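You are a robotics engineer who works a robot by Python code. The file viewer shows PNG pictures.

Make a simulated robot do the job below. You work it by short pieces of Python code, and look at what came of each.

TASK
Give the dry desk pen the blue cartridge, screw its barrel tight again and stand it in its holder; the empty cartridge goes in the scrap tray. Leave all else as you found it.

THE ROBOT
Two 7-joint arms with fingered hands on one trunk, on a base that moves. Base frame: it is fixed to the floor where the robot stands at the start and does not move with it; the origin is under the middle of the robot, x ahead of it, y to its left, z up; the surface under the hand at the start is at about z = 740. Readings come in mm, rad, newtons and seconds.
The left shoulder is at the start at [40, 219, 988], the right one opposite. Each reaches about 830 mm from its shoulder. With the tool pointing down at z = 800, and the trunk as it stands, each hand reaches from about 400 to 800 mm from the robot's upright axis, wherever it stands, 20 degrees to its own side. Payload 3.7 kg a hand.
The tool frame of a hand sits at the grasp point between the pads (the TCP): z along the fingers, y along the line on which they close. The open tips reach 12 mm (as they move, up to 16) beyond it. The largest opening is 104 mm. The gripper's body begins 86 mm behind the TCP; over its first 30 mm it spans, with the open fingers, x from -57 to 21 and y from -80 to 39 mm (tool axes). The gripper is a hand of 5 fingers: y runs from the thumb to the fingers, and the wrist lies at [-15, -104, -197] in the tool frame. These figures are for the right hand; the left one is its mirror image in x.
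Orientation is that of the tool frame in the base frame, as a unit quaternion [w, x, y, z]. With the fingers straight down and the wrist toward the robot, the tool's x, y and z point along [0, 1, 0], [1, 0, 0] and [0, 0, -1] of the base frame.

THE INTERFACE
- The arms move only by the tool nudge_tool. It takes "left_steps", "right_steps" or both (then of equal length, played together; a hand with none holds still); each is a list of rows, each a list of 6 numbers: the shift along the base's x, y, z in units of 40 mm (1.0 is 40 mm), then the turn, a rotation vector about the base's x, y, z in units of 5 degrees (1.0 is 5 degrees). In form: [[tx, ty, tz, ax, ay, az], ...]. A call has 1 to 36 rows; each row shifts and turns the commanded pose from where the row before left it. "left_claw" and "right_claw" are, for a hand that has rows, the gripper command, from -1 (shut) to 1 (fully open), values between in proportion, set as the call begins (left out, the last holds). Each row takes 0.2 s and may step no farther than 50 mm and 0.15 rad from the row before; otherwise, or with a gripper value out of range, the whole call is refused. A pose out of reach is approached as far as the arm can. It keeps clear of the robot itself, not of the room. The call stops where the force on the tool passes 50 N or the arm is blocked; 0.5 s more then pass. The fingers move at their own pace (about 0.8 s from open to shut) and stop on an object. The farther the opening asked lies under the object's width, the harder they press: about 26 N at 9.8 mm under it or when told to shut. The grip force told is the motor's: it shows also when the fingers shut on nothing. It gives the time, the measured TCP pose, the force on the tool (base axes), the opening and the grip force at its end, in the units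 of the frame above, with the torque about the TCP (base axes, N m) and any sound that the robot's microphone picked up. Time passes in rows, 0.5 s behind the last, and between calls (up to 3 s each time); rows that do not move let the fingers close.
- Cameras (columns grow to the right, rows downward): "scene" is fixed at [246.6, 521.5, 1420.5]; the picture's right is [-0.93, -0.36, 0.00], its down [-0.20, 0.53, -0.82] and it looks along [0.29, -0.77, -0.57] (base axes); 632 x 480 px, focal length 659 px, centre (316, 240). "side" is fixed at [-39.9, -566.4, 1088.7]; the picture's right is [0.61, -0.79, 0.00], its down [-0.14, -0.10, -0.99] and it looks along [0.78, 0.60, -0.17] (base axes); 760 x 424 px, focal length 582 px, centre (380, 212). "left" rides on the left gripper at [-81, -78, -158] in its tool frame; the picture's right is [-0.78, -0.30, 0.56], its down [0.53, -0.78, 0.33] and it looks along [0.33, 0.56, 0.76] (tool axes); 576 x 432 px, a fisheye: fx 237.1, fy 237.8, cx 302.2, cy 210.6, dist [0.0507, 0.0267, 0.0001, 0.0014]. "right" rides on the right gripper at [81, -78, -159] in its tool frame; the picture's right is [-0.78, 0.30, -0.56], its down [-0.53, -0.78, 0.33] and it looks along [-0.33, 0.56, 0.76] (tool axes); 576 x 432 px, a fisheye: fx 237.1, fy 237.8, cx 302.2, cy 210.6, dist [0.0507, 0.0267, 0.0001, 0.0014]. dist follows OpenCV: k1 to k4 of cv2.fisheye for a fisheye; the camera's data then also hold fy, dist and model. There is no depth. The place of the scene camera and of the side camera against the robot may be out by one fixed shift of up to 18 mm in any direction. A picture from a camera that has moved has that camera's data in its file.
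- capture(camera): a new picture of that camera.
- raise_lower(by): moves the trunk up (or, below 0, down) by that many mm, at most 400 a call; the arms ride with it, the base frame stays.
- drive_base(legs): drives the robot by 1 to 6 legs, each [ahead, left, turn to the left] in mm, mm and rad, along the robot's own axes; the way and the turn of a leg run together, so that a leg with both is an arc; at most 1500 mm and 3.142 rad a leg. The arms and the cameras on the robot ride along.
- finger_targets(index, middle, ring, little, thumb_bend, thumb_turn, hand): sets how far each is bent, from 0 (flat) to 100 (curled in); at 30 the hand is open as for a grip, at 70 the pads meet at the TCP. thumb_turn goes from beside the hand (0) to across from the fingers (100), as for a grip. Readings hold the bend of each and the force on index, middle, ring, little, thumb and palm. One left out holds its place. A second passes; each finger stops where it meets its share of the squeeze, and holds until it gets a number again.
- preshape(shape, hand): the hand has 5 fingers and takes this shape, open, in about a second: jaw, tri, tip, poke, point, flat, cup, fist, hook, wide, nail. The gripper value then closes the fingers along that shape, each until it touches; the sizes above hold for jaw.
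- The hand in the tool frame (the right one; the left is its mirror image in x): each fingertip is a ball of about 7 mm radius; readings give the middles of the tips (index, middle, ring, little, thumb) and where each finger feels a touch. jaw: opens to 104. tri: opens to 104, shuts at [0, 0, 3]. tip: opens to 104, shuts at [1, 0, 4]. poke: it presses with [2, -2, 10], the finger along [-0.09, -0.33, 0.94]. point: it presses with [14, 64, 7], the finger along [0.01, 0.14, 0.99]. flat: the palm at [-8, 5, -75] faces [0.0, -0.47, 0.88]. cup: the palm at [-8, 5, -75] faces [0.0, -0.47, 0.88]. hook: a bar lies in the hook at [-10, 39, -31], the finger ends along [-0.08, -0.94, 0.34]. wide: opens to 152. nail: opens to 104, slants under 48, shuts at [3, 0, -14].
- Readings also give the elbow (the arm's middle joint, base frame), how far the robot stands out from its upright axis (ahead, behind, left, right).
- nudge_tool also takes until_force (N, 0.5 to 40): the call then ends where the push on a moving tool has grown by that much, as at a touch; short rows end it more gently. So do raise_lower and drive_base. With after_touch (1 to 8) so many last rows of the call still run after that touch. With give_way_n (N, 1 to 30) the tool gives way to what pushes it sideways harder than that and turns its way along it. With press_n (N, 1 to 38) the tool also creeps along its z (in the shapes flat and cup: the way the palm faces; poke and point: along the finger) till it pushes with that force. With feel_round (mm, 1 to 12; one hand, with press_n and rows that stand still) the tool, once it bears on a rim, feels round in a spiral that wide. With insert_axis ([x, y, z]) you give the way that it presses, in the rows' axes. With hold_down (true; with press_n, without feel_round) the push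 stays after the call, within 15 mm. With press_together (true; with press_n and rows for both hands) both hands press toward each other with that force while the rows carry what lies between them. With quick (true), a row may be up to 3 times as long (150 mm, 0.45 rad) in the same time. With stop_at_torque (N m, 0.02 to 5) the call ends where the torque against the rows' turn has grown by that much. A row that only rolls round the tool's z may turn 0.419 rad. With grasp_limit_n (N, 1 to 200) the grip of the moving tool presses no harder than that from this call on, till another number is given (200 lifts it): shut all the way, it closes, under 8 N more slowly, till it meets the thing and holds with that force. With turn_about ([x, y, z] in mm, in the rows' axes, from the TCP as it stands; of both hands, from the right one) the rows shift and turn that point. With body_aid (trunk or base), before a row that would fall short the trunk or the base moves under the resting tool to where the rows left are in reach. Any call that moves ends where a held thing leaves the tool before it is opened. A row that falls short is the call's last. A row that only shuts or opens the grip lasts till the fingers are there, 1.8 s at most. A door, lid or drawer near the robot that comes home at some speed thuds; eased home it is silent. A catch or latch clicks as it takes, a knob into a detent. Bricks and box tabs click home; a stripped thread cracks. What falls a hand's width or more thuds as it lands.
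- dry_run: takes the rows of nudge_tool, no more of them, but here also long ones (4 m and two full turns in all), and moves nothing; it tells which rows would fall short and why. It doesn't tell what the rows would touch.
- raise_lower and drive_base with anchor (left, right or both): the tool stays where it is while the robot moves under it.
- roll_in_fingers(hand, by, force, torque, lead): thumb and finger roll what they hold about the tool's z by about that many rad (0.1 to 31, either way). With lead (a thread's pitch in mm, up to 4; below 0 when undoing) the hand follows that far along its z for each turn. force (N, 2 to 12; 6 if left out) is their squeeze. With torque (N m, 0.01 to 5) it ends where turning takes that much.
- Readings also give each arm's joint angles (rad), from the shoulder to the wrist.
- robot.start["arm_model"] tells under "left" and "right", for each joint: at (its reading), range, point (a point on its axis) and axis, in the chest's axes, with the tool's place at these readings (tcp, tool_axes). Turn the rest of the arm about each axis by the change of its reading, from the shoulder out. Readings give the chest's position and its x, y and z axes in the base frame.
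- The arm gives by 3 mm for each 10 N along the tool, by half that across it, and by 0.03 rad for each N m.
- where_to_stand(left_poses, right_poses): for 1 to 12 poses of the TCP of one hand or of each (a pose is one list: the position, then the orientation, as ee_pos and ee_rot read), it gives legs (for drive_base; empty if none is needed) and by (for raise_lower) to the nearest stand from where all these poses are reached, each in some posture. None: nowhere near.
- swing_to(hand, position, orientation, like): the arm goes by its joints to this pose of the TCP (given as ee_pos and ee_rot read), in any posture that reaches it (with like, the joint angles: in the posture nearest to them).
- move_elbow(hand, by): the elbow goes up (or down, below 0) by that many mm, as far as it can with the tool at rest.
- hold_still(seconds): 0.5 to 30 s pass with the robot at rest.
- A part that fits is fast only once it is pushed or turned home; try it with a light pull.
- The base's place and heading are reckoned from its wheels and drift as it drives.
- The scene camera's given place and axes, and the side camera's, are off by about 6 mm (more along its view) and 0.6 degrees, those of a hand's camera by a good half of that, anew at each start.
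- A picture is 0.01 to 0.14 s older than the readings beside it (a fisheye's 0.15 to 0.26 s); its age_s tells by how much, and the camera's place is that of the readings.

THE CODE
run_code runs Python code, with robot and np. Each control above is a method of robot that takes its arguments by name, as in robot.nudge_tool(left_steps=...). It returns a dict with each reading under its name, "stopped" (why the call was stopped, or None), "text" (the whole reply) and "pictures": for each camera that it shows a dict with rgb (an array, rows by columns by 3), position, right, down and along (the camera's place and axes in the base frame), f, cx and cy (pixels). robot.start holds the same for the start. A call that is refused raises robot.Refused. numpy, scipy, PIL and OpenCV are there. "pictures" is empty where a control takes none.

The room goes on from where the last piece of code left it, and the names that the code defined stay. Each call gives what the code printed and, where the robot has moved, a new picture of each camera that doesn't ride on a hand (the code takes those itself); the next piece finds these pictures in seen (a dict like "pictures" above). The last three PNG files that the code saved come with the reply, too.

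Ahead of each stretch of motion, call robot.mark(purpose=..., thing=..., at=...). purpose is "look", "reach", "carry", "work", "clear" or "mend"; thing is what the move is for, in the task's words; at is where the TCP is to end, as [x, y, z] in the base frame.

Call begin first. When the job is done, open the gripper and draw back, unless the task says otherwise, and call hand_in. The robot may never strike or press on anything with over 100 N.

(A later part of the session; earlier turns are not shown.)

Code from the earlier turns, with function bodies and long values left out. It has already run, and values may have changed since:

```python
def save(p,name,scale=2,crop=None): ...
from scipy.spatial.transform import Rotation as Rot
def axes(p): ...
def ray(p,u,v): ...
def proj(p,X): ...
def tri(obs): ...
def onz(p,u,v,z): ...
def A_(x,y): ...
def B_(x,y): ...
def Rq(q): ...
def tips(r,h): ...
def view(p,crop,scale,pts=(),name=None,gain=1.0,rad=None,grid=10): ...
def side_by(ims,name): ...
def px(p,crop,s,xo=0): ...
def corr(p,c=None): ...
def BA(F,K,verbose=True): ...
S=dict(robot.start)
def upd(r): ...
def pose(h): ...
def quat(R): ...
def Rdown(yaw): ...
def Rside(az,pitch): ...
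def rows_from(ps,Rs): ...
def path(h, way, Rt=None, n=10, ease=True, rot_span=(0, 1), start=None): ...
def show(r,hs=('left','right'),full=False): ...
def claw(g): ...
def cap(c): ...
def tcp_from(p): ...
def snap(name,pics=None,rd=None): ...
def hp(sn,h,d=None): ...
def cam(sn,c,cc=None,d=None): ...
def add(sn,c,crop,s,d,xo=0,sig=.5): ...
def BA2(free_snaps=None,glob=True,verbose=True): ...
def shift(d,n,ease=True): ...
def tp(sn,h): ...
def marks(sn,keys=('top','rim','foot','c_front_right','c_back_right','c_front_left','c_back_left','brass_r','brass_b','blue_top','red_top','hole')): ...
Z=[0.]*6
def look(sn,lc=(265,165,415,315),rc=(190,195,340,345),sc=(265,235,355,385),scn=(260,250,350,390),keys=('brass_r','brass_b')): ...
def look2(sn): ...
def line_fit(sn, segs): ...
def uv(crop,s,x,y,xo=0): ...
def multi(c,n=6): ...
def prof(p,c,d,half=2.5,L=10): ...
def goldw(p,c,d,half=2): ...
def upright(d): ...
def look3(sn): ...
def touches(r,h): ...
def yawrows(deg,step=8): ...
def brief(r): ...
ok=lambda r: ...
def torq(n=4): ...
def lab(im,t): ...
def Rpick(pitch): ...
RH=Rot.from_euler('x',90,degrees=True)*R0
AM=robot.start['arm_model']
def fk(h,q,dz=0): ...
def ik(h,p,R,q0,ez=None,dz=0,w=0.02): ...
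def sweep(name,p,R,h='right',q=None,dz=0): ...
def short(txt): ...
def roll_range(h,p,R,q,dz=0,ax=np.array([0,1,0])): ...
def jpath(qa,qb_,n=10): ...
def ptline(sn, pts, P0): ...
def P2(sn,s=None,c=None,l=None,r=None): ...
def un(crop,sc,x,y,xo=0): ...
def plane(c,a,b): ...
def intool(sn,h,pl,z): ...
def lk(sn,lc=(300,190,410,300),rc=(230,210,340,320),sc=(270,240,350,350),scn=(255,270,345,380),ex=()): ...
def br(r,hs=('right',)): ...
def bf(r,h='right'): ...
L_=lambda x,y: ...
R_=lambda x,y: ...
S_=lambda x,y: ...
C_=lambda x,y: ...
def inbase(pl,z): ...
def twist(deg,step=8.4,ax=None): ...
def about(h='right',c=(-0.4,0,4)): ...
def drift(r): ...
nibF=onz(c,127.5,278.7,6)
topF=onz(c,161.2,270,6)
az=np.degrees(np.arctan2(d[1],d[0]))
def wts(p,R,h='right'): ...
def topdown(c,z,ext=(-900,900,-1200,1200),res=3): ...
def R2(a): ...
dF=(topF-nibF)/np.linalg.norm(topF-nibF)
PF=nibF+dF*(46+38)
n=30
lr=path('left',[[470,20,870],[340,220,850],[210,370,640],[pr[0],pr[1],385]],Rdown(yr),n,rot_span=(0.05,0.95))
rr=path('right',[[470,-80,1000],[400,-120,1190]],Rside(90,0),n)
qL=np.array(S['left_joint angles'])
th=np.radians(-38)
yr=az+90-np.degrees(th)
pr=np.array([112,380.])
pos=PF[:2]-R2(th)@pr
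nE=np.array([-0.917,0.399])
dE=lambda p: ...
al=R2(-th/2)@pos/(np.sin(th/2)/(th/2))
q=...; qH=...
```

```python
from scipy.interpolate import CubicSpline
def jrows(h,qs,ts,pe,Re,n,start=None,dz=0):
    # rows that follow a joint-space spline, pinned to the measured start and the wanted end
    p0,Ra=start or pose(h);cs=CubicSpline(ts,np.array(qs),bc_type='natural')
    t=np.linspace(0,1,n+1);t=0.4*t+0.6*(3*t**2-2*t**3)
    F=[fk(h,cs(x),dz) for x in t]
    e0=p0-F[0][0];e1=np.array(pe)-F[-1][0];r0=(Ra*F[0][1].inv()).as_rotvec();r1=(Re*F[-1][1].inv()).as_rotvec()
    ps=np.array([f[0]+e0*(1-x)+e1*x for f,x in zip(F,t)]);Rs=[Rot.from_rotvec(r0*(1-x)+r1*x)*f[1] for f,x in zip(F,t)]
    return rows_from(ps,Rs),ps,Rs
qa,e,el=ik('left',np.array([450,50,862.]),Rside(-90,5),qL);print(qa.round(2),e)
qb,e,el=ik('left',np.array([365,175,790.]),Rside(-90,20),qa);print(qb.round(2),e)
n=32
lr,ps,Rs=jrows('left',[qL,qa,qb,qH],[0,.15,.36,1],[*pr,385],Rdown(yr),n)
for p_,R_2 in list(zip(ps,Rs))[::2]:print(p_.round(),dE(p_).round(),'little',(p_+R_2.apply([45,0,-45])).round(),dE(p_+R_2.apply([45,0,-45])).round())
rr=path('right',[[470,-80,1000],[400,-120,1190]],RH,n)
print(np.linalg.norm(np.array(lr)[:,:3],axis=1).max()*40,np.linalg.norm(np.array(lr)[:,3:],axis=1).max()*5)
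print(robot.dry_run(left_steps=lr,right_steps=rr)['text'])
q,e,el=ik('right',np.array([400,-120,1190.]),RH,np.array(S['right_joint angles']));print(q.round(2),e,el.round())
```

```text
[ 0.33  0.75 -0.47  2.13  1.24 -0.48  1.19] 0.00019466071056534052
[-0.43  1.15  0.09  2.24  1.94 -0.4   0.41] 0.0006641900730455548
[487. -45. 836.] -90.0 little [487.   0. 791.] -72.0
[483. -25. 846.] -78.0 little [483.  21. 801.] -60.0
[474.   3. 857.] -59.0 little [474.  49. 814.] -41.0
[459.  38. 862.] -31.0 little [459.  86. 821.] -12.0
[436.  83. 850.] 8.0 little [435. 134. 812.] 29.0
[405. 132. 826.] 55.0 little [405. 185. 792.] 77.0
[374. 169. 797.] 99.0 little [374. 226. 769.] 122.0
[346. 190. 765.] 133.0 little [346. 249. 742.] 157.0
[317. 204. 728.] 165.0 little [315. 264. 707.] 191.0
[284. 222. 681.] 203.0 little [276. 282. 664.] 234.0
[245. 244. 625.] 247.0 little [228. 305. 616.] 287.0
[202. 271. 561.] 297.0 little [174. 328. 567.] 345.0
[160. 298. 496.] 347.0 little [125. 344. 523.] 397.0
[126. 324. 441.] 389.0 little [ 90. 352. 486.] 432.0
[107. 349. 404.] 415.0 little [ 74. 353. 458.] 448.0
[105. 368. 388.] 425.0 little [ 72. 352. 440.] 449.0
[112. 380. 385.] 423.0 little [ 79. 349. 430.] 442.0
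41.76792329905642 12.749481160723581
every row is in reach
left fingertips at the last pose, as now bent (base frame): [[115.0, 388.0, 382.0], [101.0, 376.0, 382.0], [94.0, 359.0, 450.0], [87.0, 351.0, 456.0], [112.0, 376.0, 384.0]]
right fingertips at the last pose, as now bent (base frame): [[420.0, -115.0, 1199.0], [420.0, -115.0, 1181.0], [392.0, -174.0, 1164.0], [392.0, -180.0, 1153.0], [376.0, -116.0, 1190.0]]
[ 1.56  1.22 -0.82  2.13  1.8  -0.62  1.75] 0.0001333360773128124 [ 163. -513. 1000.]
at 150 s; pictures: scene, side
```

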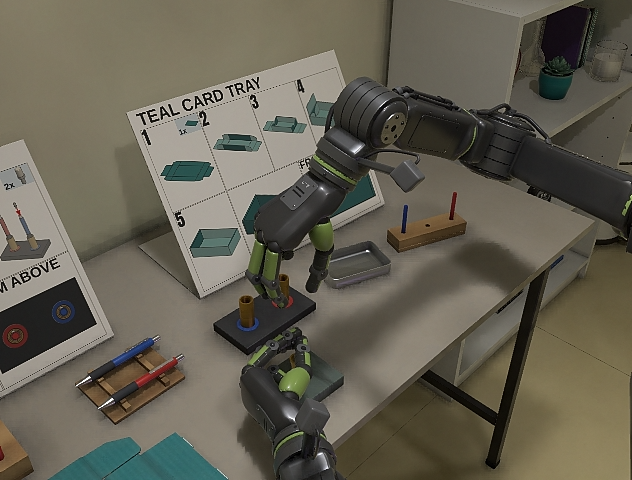

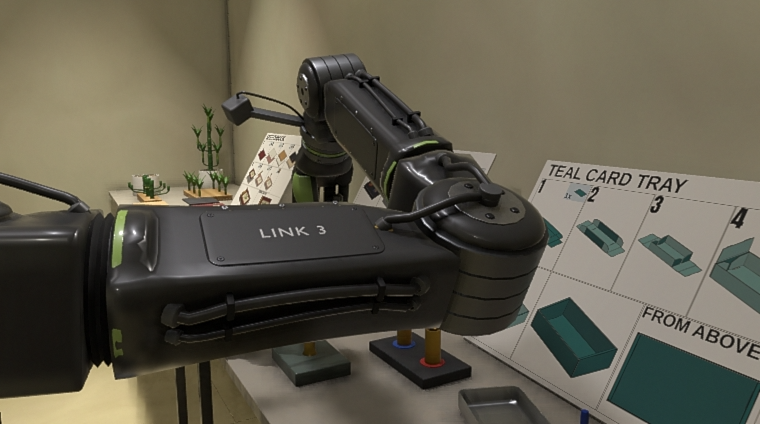

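```python
def respace(ps,Rs,n,ease=True,mm=42,deg=8.0):
    from scipy.spatial.transform import Slerp
    c=[max(np.linalg.norm(ps[i+1]-ps[i])/mm,np.degrees((Rs[i+1]*Rs[i].inv()).magnitude())/deg)+1e-9 for i in range(len(ps)-1)]
    s=np.r_[0,np.cumsum(c)];tot=s[-1];s/=tot
    w=np.minimum(1,np.minimum(np.arange(n)+1,n-np.arange(n))/4.0) if ease else np.ones(n)
    t=np.r_[0,np.cumsum(w)];t/=t[-1]
    P_=np.array([np.interp(t,s,ps[:,k]) for k in range(3)]).T
    RR=Slerp(s,Rot.concatenate(Rs))(np.clip(t,0,s[-1]))
    return rows_from(P_,[RR[i] for i in range(n+1)]),P_,RR
_,ps,Rs=jrows('left',[qL,qa,qb,qH],[0,.15,.36,1],[*pr,385],Rdown(yr),120)
n=34
lr,PL,RLs=respace(ps,Rs,n)
rr=path('right',[[470,-80,1000],[410,-100,1190]],RH,n)
print(np.linalg.norm(np.array(lr)[:,:3],axis=1).max()*40,np.linalg.norm(np.array(lr)[:,3:],axis=1).max()*5)
print(robot.dry_run(left_steps=lr,right_steps=rr)['text'])
c=cam('s50','left');o,d_=ray(c,470,383);print([ (o+d_*t).round() for t in(800,1200,1600,2000)]);print(onz(c,383,415,0),onz(c,387,431,0))
s=cam('s50','scene');print(onz(s,631,370,0),onz(s,631,479,0),onz(s,500,479,0),onz(s,631,300,0))
```

```text
38.944354425122775 7.419519522036676
every row is in reach
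left fingertips at the last pose, as now bent (base frame): [[115.0, 388.0, 382.0], [101.0, 376.0, 382.0], [94.0, 359.0, 450.0], [86.0, 351.0, 456.0], [111.0, 376.0, 384.0]]
right fingertips at the last pose, as now bent (base frame): [[430.0, -95.0, 1199.0], [431.0, -95.0, 1181.0], [403.0, -154.0, 1164.0], [402.0, -160.0, 1153.0], [386.0, -96.0, 1190.0]]
[array([ 164., -644.,  872.]), array([   43., -1024.,   848.]), array([  -78., -1405.,   825.]), array([ -199., -1785.,   801.])]
[ -311.4 -2075.3     0. ] [ -445.4 -2030.4    -0. ]
[ -131.4 -1093.      0. ] [-125.8 -699.1    0. ] [ 175.8 -584.2    0. ] [ -136.4 -1433.8     0. ]
at 150 s; pictures: scene, side
```

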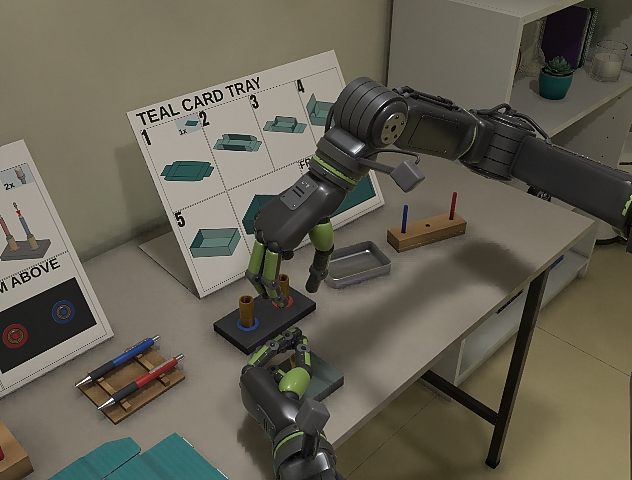

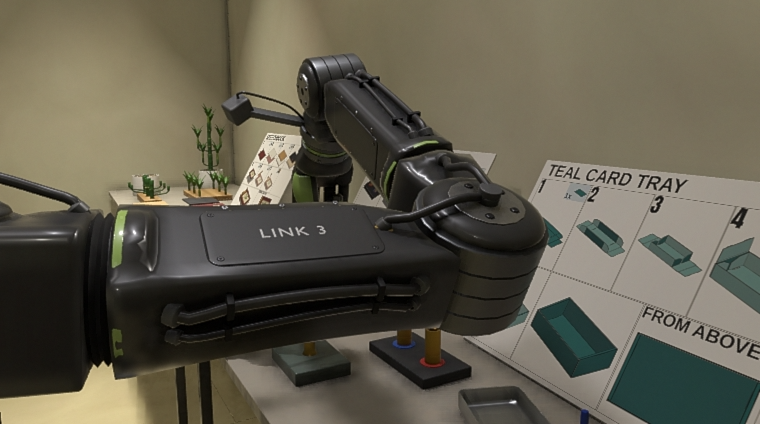

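```python
robot.mark(purpose='mend',thing='fallen desk pen',at=[112,380,385])
r=upd(robot.nudge_tool(left_steps=lr,right_steps=rr,left_claw=claw(60)));br(r,('left','right'))
print(S['left_joint angles'],S['left_elbow'],S['right_joint angles'],S['right_elbow'],S['stands out'],S['trunk travel left (down, up)'])
snap('s51')
side_by([view(cam('s51','left'),(0,0,576,432),1.7,[nibF,topF],gain=1.2,grid=50),view(cam('s51','right'),(0,0,576,432),1.7,[],gain=1.1,grid=50)],'a.png')
```

```text
t 158.4 
   l [109.7, 381.4, 386.9] F [0.4, 0.0, -0.5] T [0.0, 0.01, -0.01] ff [0.1, 0.0, 0.0] tips [[-8.5, 36.8, 4.5], [8.7, 36.6, 3.0], [-0.7, -37.5, 3.1]] tch []
   r [411.6, -97.2, 1188.3] F [0.2, -0.1, 0.5] T [0.05, 0.0, 0.04] ff [0.0, 0.0, 0.0] tips [[9.7, 21.0, 4.3], [-9.2, 21.0, 4.1], [0.3, -23.5, 2.9]] tch []
[-0.424, 0.651, -0.431, 1.716, 0.194, -1.672, 2.857] [-48.6, 404.3, 743.4] [1.44, 1.07, -0.668, 2.119, 1.613, -0.723, 1.854] [203.1, -489.5, 981.8] [469.0, 429.0, 482.0, 569.0] [-224.0, 248.0]
at 158 s; pictures: scene, side, a.png
```

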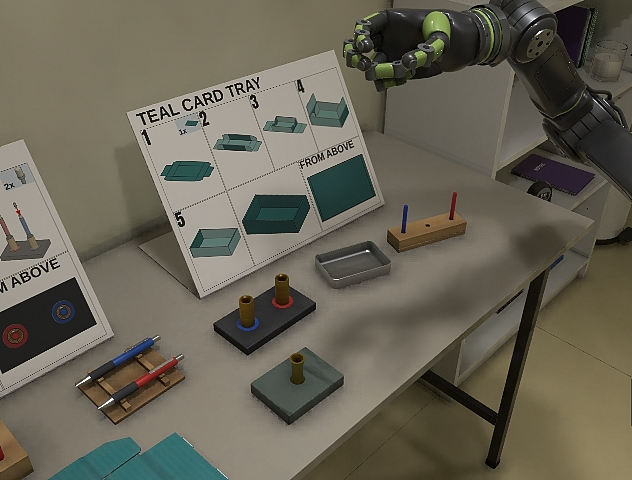

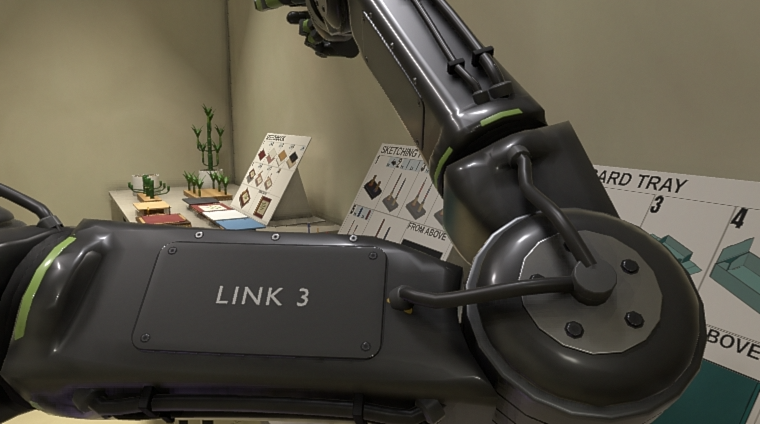

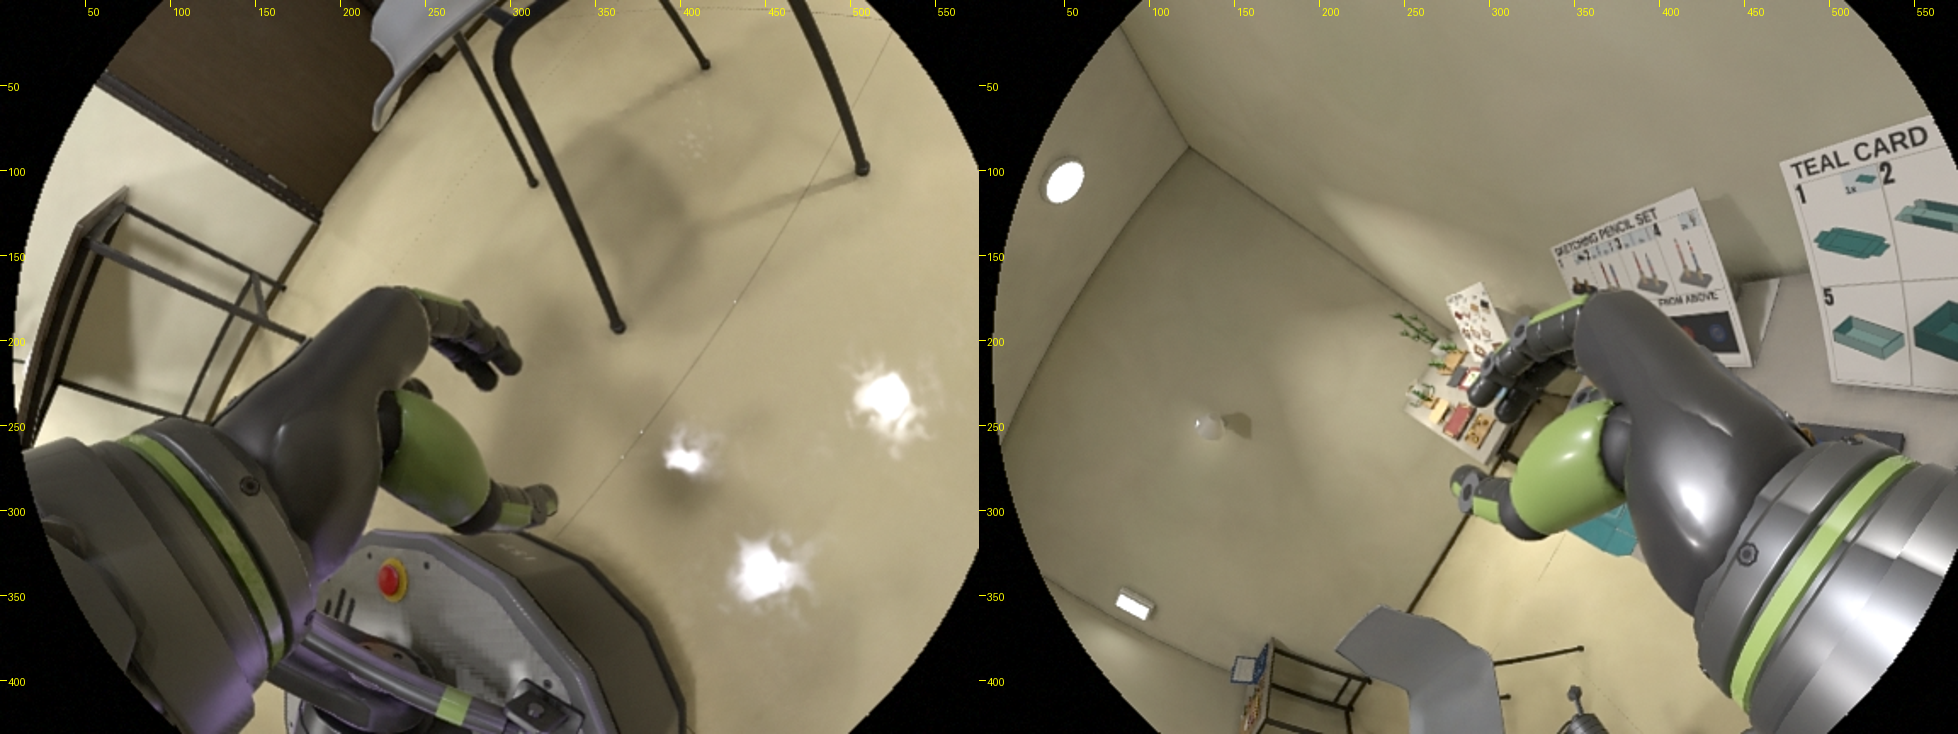

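```python
robot.mark(purpose='mend',thing='fallen desk pen',at=[372,78,385])
r=upd(robot.drive_base(legs=[[float(al[0]),float(al[1]),float(th)]]));br(r,('left','right'))
print(S['robot x, y, heading'],S['left_elbow'],S['right_elbow'],dE(S['left_elbow']),dE(S['right_elbow']),S['chest position'])
snap('s52')
side_by([view(cam('s52','left'),(0,0,576,432),1.7,[nibF,topF],gain=1.2,grid=50),view(cam('s52','right'),(0,0,576,432),1.7,[],gain=1.1,grid=50)],'a.png')
```

```text
t 161.0 
   l [367.9, 85.2, 386.0] F [-0.4, -1.3, 0.7] T [0.01, 0.01, -0.02] ff [0.0, 0.0, 0.1] tips [[-8.5, 36.8, 4.5], [8.7, 36.6, 3.0], [-0.7, -37.5, 3.1]] tch []
   r [315.9, -476.8, 1188.9] F [-0.1, -0.2, -0.2] T [0.02, 0.03, -0.01] ff [0.0, 0.0, 0.1] tips [[9.7, 21.0, 4.3], [-9.2, 21.0, 4.1], [0.3, -23.5, 2.9]] tch []
[52.4, -151.8, -0.653] [255.2, 197.4, 744.2] [-87.8, -662.8, 978.6] 219.25820000000004 190.56939999999997 [49.8, -150.0, 985.9]
at 161 s; pictures: scene, side, a.png
```

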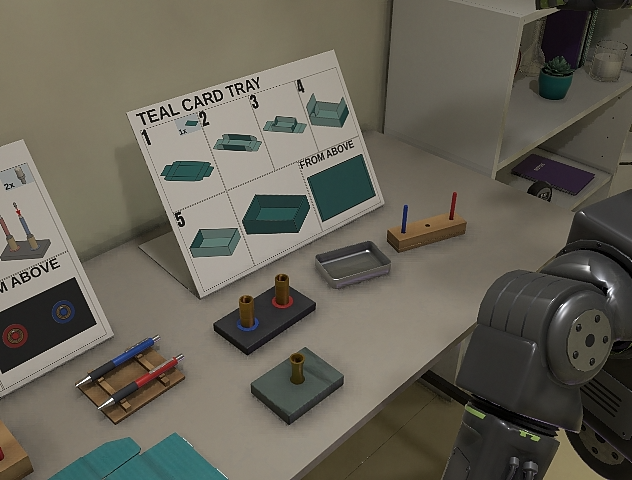

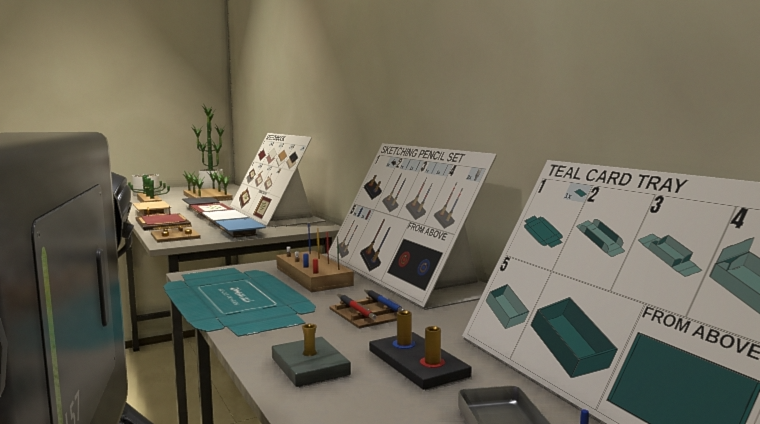

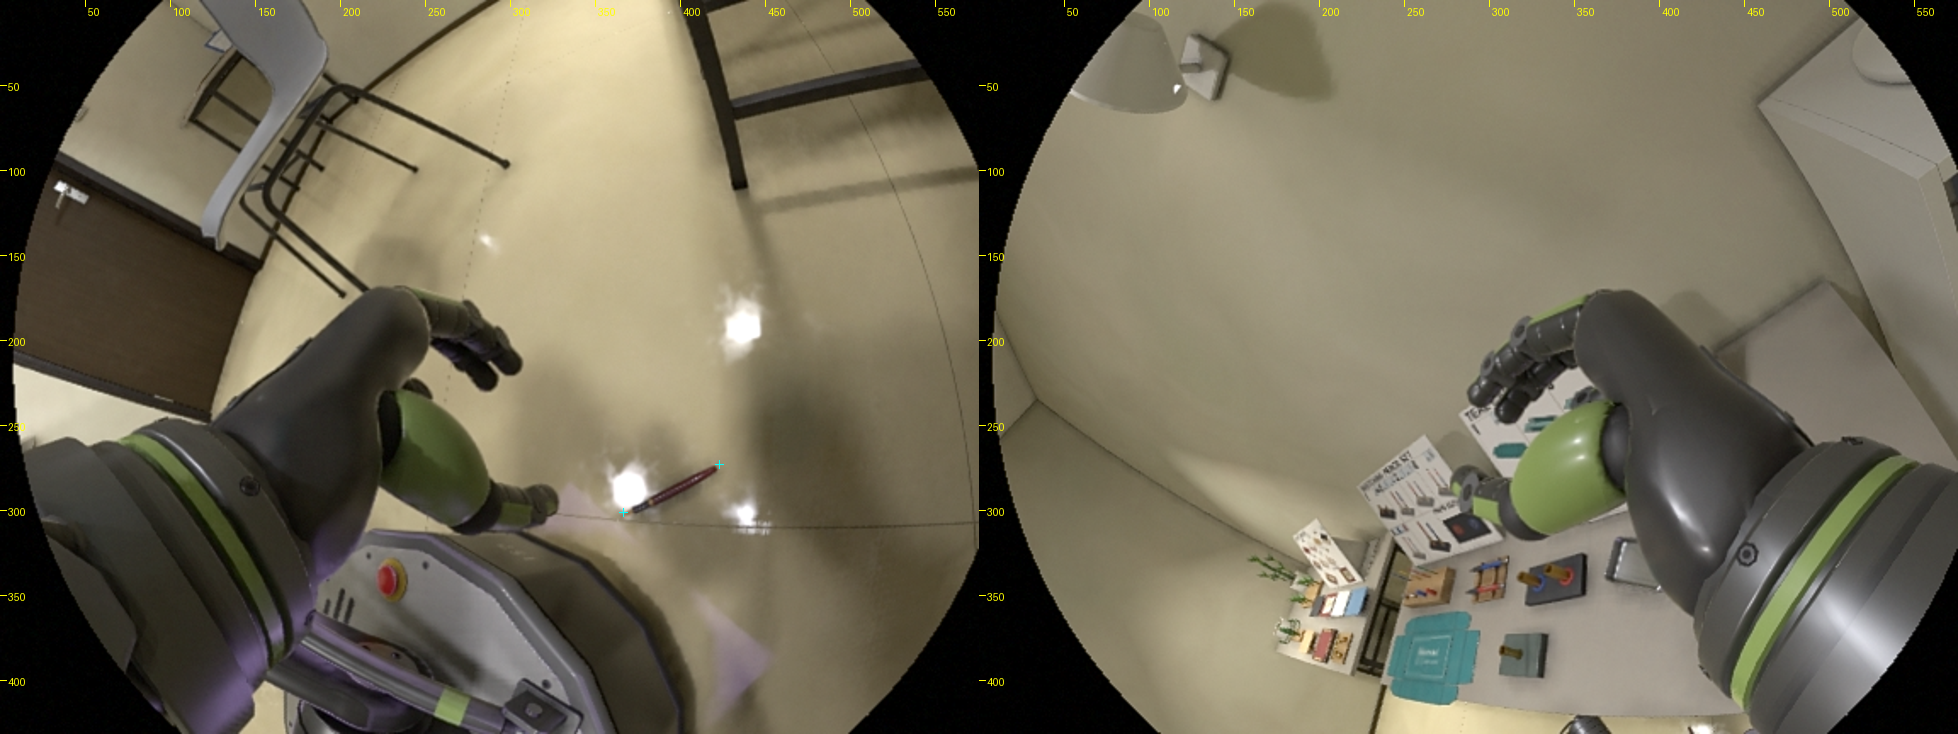

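```python
robot.mark(purpose='mend',thing='fallen desk pen',at=[368,85,162])
r=upd(robot.preshape(shape='tip',hand='left'))
r=upd(robot.raise_lower(by=-222));br(r,('left','right'))
print(S['robot x, y, heading'],S['left_elbow'],S['right_elbow'],S['chest position'],S['trunk travel left (down, up)'],S['left_joint angles'])
snap('s53')
view(cam('s53','left'),(280,220,460,340),8,[nibF,topF],gain=1.1,grid=10,name='a.png')
```

```text
t 165.2 
   l [368.0, 85.6, 164.1] F [0.5, 0.3, 1.4] T [0.0, -0.02, -0.02] ff [0.0, 0.1, 0.0] tips [[0.9, 55.9, 3.3], [8.1, -4.2, -46.5], [0.7, -59.2, 2.8]] tch []
   r [315.7, -476.5, 967.9] F [0.4, 0.5, 0.0] T [-0.02, 0.0, -0.01] ff [0.1, 0.1, 0.0] tips [[9.7, 21.0, 4.3], [-9.2, 21.0, 4.1], [0.3, -23.5, 2.9]] tch []
[52.4, -151.9, -0.653] [254.4, 200.5, 522.7] [-85.6, -665.2, 760.9] [48.7, -151.0, 762.8] [-2.0, 470.0] [-0.424, 0.653, -0.431, 1.719, 0.195, -1.674, 2.859]
at 165 s; pictures: scene, side, a.png
```

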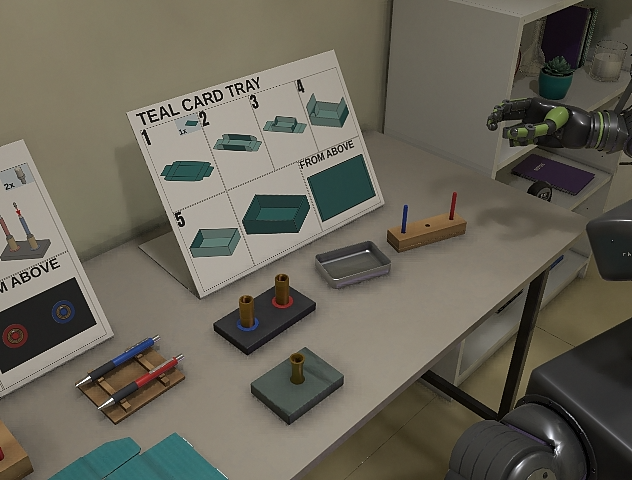

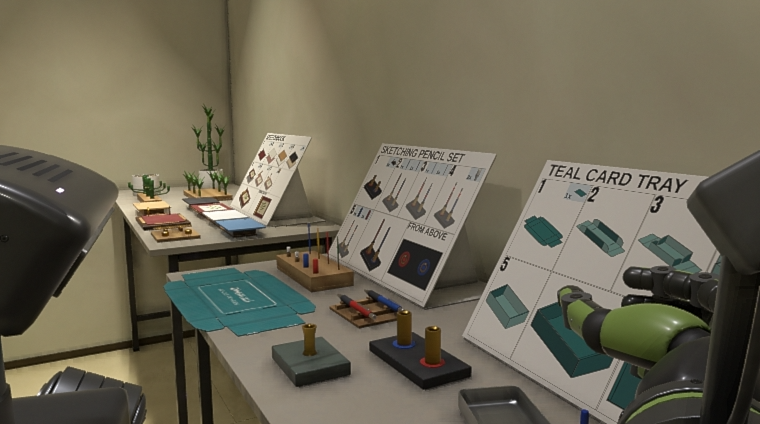

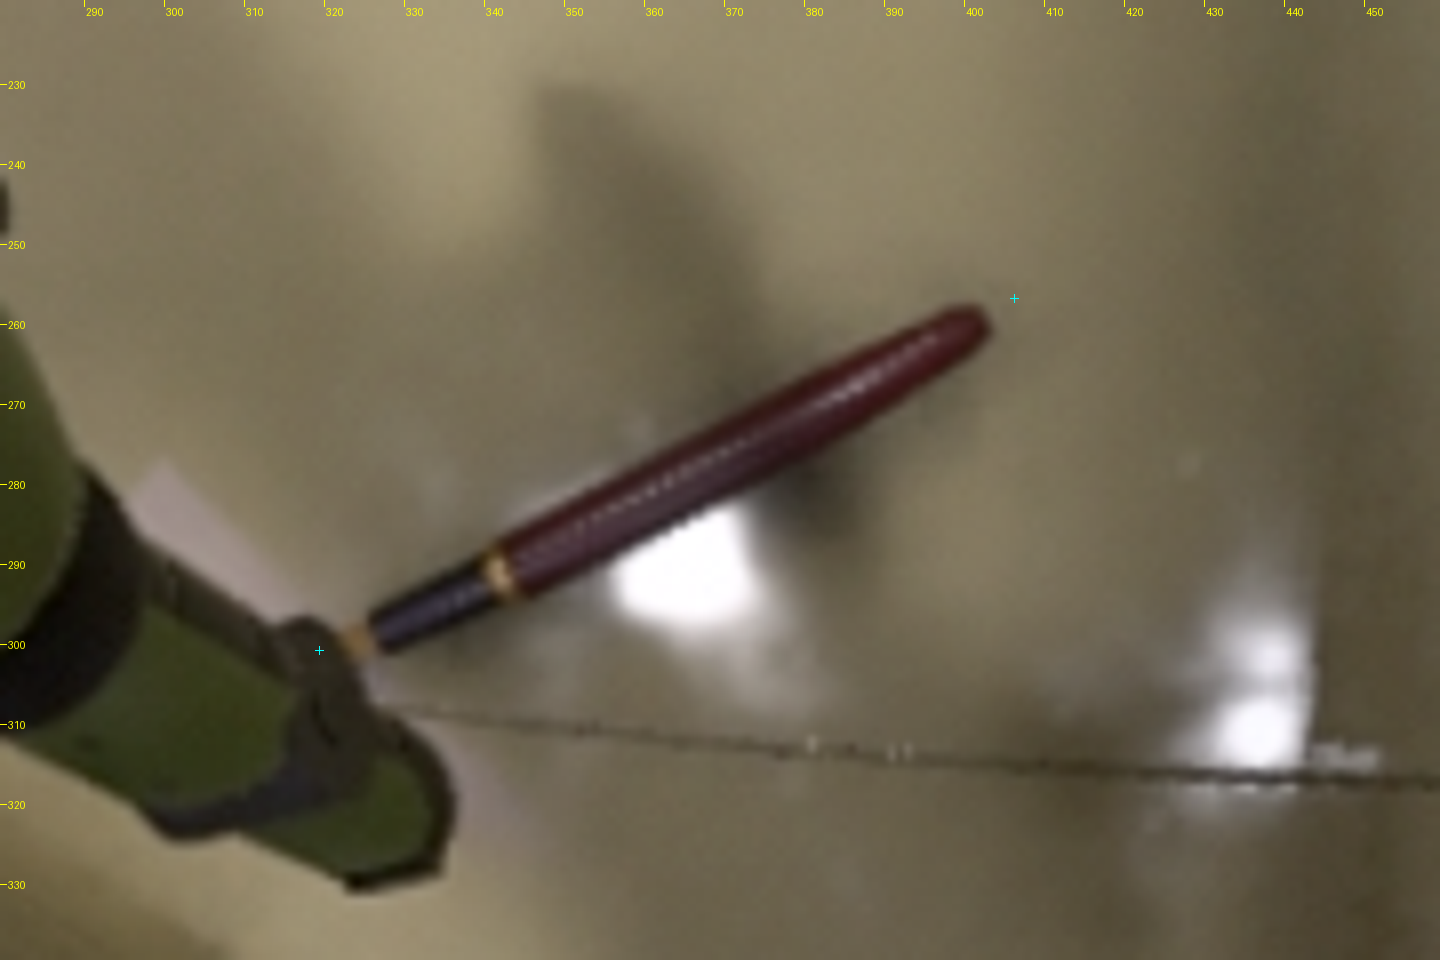

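```python
c=cam('s53','left');U_=lambda x,y:un((280,220),8,x,y)
ringF=onz(c,*U_(503,576),6.3);topF=onz(c,*U_(983,318),6.3);secF=onz(c,*U_(377,633),6.3)
print(ringF,topF,secF,np.linalg.norm(topF-ringF),np.linalg.norm(secF-ringF))
dF=(topF-secF)/np.linalg.norm(topF-secF);az=np.degrees(np.arctan2(dF[1],dF[0]));print(az)
RF=Rdown(az+90);PF=ringF+dF*38
tgt=PF-RF.apply([0.3,-1,0]);tgt[2]=40
rows=path('left',[tgt],RF,8);print(tgt,robot.dry_run(left_steps=rows+shift([0,0,-32],2))['text'][:200])
robot.mark(purpose='mend',thing='fallen desk pen',at=list(map(float,tgt)))
r=upd(robot.nudge_tool(left_steps=rows,left_claw=claw(30)));br(r,('left',));print(S['left_joint angles'],S['left_fingertips'])
snap('s54')
view(cam('s54','left'),(260,190,420,300),9,[ringF,topF,secF]+list(tp('s54','left')[[0,4]]),gain=1.3,grid=10,name='a.png')
```

```text
[328.4  72.3   6.3] [424.1  81.7   6.3] [301.1  70.4   6.3] 96.16054284372572 27.366037345585813
5.249024297915865
[366.44790374  76.799669    40.        ] every row is in reach
left fingertips at the last pose, as now bent (base frame): [[362.0, 134.0, 5.0], [358.0, 72.0, 55.0], [343.0, 67.0, 63.0], [332.0, 65.0, 70.0], [372.0, 18.0, 6.0]]
t 167.2 
   l [366.3, 76.6, 39.6] F [0.5, 0.0, -0.6] T [0.02, -0.01, 0.02] ff [0.1, 0.0, 0.0] tips [[-0.6, 21.9, 4.1], [8.1, -4.2, -46.5], [0.2, -22.8, 3.4]] tch []
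[-0.22, 0.33, -0.367, 1.042, -0.049, -1.302, 2.717] [[-0.6, 21.9, 4.1], [8.1, -4.2, -46.5], [25.1, -8.3, -54.4], [35.4, -8.0, -62.1], [0.2, -22.8, 3.4]]
at 167 s; pictures: scene, side, a.png
```

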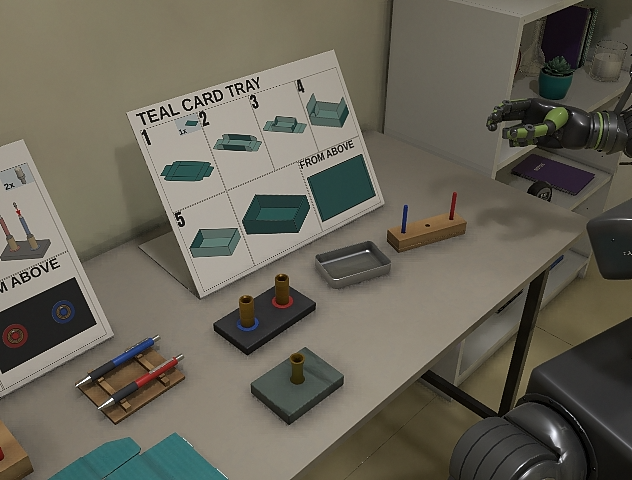

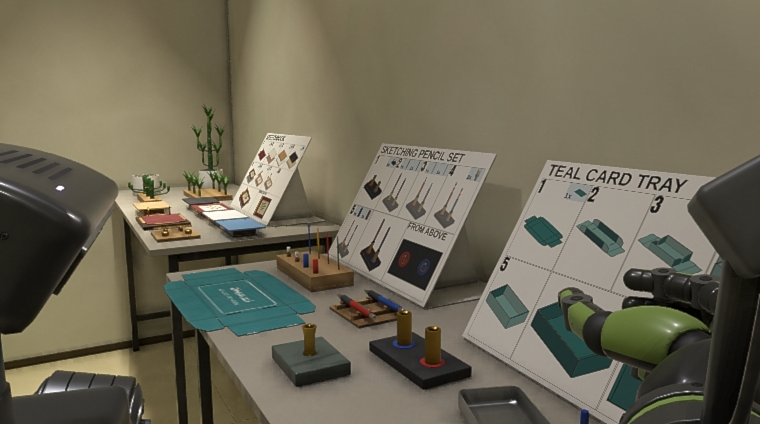

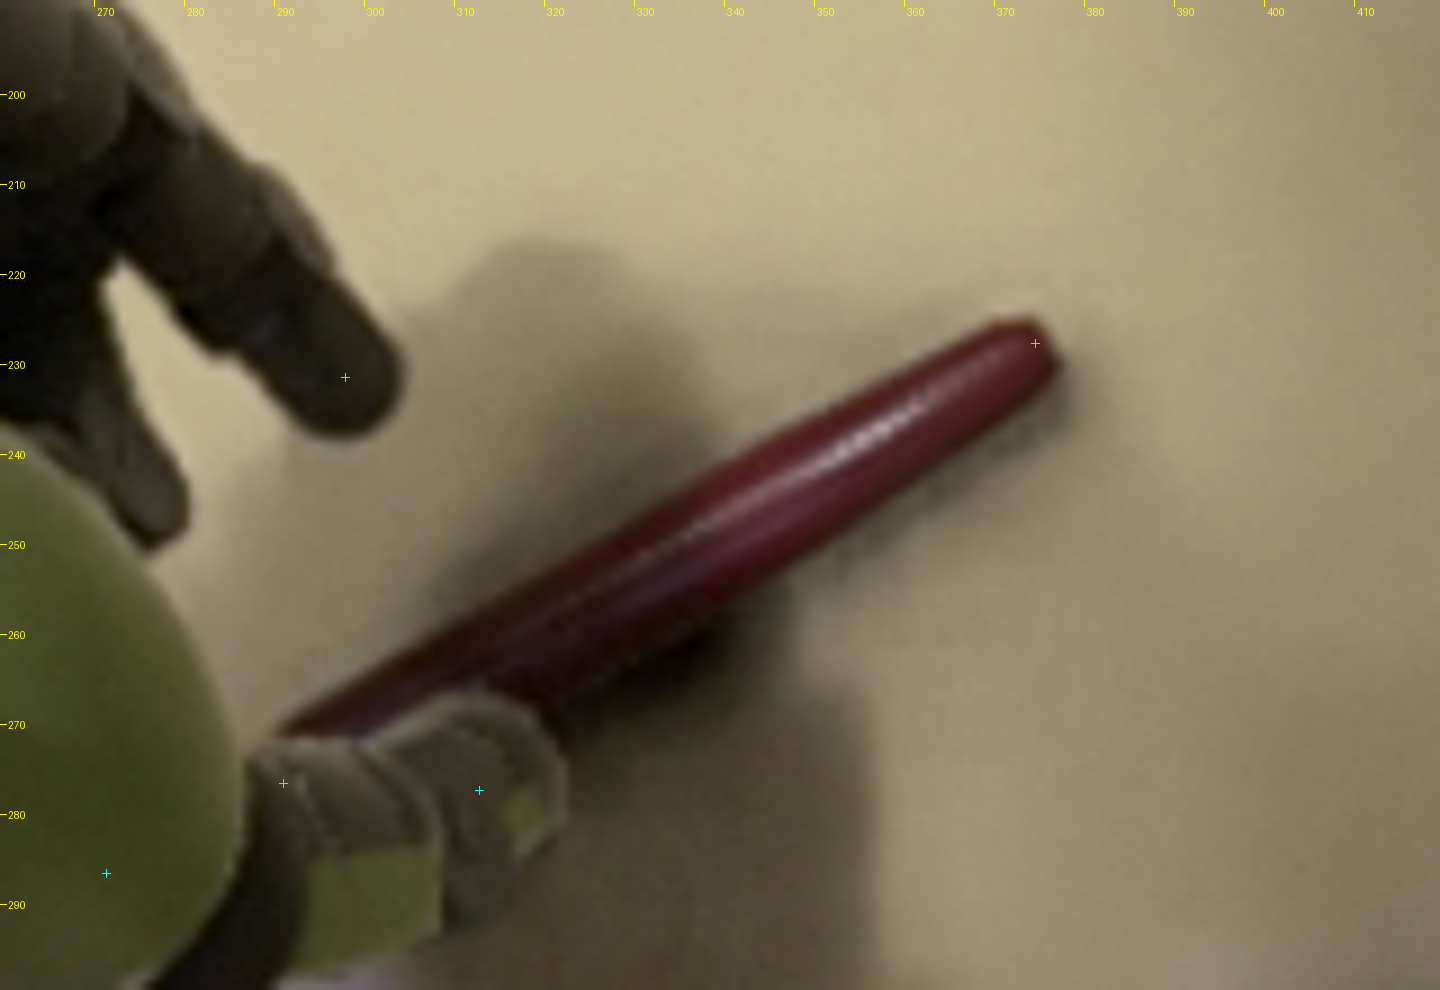

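```python
robot.mark(purpose='mend',thing='fallen desk pen',at=[366,77,11])
r=upd(robot.nudge_tool(left_steps=shift([0,0,-22],3,False)+shift([0,0,-12],6,False),left_claw=claw(22),until_force=2.5));br(r,('left',));print(S['left_joint angles'])
snap('s55')
view(cam('s55','left'),(260,190,400,300),9,[ringF,topF,secF]+list(tp('s55','left')[[0,4]]),gain=1.5,grid=10,name='a.png')
print(r['text'])
```

```text
t 169.5 stopped in row 8 (left hand): the force on the tool changed by as much as was asked; the commanded pose now lies on the row's line, as far along as the tool got
   l [367.6, 76.2, 11.8] F [0.1, 0.6, 1.6] T [0.01, -0.04, 0.01] ff [1.5, 0.0, 0.0] tips [[-0.1, 17.9, 3.9], [8.1, -4.2, -46.5], [-0.1, -19.6, 3.3]] tch [[-2.8, 19.7, 11.9]]
[-0.126, 0.276, -0.379, 0.815, -0.075, -1.18, 2.723]
time_s: 169.5
left_ee_pos: [367.6, 76.2, 11.8]
left_ee_rot: [0.001, -0.047, 0.999, 0.0]
left_contact_force: [0.1, 0.6, 1.6]
left_torque: [0.01, -0.04, 0.01]
left_finger_gap: 24.7
left_finger_force: 0.1
left_shape: tip
left_bend: [61.0, 93.0, 95.0, 96.0, 60.0, 100.0]
left_finger forces: [1.5, 0.0, 0.0, 0.1, 0.0, 0.0]
left_fingertips: [[-0.1, 17.9, 3.9], [8.1, -4.2, -46.5], [24.7, -6.8, -55.2], [35.4, -8.0, -62.1], [-0.1, -19.6, 3.3]]
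left_touch: [[-2.8, 19.7, 11.9], -, -, -, -]
left_joint angles: [-0.126, 0.276, -0.379, 0.815, -0.075, -1.18, 2.723]
left_elbow: [244.2, 75.6, 459.5]
right_ee_pos: [315.9, -477.1, 967.0]
right_ee_rot: [-0.313, 0.63, 0.315, 0.636]
right_contact_force: [0.0, -1.3, 0.2]
right_torque: [-0.01, 0.02, 0.0]
right_finger_gap: 30.9
right_finger_force: 0.0
right_shape: tri
right_bend: [60.0, 59.0, 95.0, 96.0, 57.0, 100.0]
right_finger forces: [0.1, 0.0, 0.0, 0.1, 0.1, 0.0]
right_fingertips: [[9.7, 21.0, 4.3], [-9.2, 21.0, 4.1], [-25.5, -7.1, -54.8], [-36.2, -8.0, -61.4], [0.3, -23.5, 2.9]]
right_joint angles: [1.433, 1.075, -0.668, 2.124, 1.611, -0.712, 1.859]
right_elbow: [-85.1, -662.7, 758.0]
left joints allow a turn about the tool's z of: [0.349, -1.222]
trunk travel left (down, up): [-2.0, 469.0]
robot x, y, heading: [52.4, -151.9, -0.653]
stands out: [469.0, 479.0, 416.0, 570.0]
chest position: [48.5, -150.4, 765.6]
chest axes: [[0.7957, -0.6057, 0.0009], [0.6057, 0.7957, 0.0006], [-0.0011, 0.0001, 1.0]]
stopped in row 8 (left hand): the force on the tool changed by as much as was asked; the commanded pose now lies on the row's line, as far along as the tool got
at 170 s; pictures: scene, side, a.png
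```

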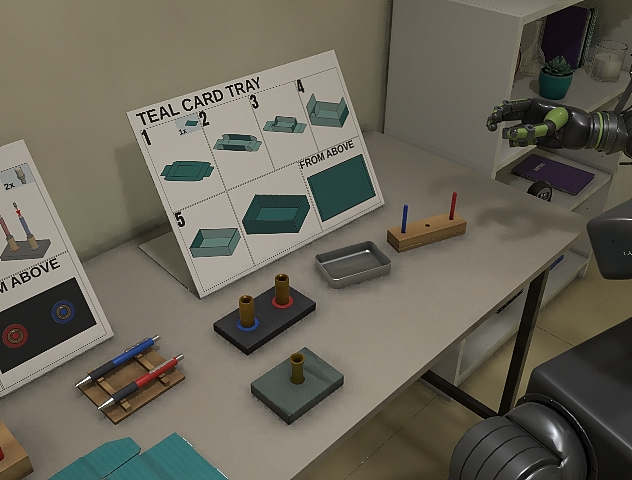

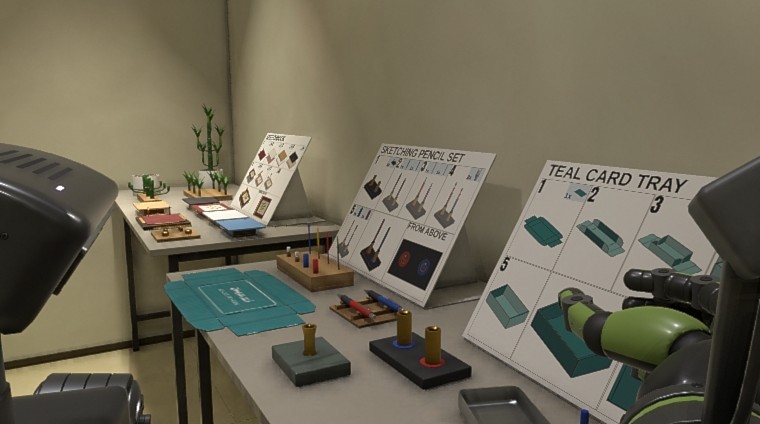

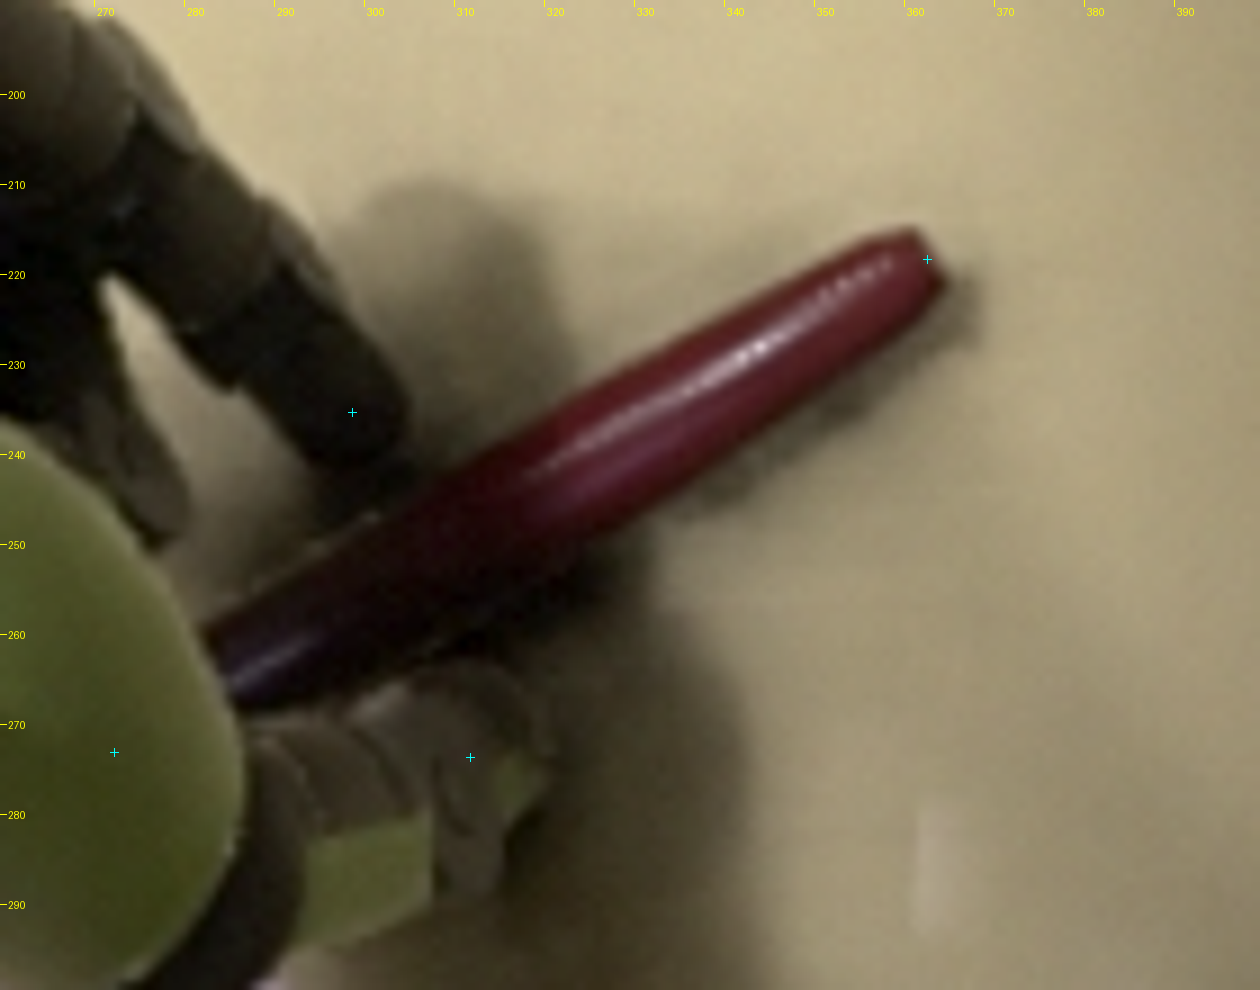

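```python
def b2(r,h):
    T=r[h+'_fingertips'];print('t',r['time_s'],r.get('stopped') or '',h[0],r[h+'_ee_pos'],'F',r.get(h+'_mean force',r[h+'_contact_force']),'T',r[h+'_torque'],'ff',[r[h+'_finger forces'][i] for i in(0,4)],'tips',[T[0],T[4]],'tch',[x for x in (touches(r,h) or []) if x],[l for l in r['text'].split('\n') if 'heard' in l])
r=upd(robot.nudge_tool(left_steps=[Z,Z,Z,Z],left_claw=-1,grasp_limit_n=5,press_n=3));b2(r,'left')
r=upd(robot.nudge_tool(left_steps=shift([0,0,20],3,False)));b2(r,'left')
for i in range(2):
    r=upd(robot.hold_still(seconds=0.5));b2(r,'left')
snap('s56')
view(cam('s56','left'),(260,190,400,300),9,list(tp('s56','left')[[0,4]]),gain=1.5,grid=10,name='a.png')
```

```text
t 171.5  l [366.2, 77.2, 11.8] F [-1.04, 0.89, 2.16] T [0.03, -0.02, 0.02] ff [7.0, 4.9] tips [[-1.6, 9.6, 5.2], [-0.5, -13.3, 3.1]] tch [[-2.4, 6.7, 7.1], [0.1, -8.8, 4.2]] []
t 172.5  l [368.2, 75.5, 31.2] F [-0.4, 0.8, -0.5] T [-0.03, -0.02, 0.0] ff [4.9, 4.7] tips [[-1.6, 9.6, 5.2], [-1.5, -14.2, 3.0]] tch [[-0.8, 5.4, 4.5], [-1.8, -9.1, 5.0]] []
t 173.0  l [368.3, 75.7, 31.1] F [-0.1, -0.18, -0.12] T [0.01, -0.01, -0.01] ff [4.8, 4.7] tips [[-1.6, 9.6, 5.2], [-1.5, -14.2, 3.0]] tch [[-1.2, 5.3, 5.8], [-0.9, -9.5, 5.6]] []
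t 173.5  l [368.3, 75.5, 31.1] F [-0.14, -0.28, 0.05] T [0.0, 0.0, -0.02] ff [4.7, 4.6] tips [[-1.6, 9.6, 5.2], [-1.5, -14.2, 3.0]] tch [[-0.8, 4.4, 5.3], [-1.1, -9.5, 4.7]] []
at 173 s; pictures: scene, side, a.png
```

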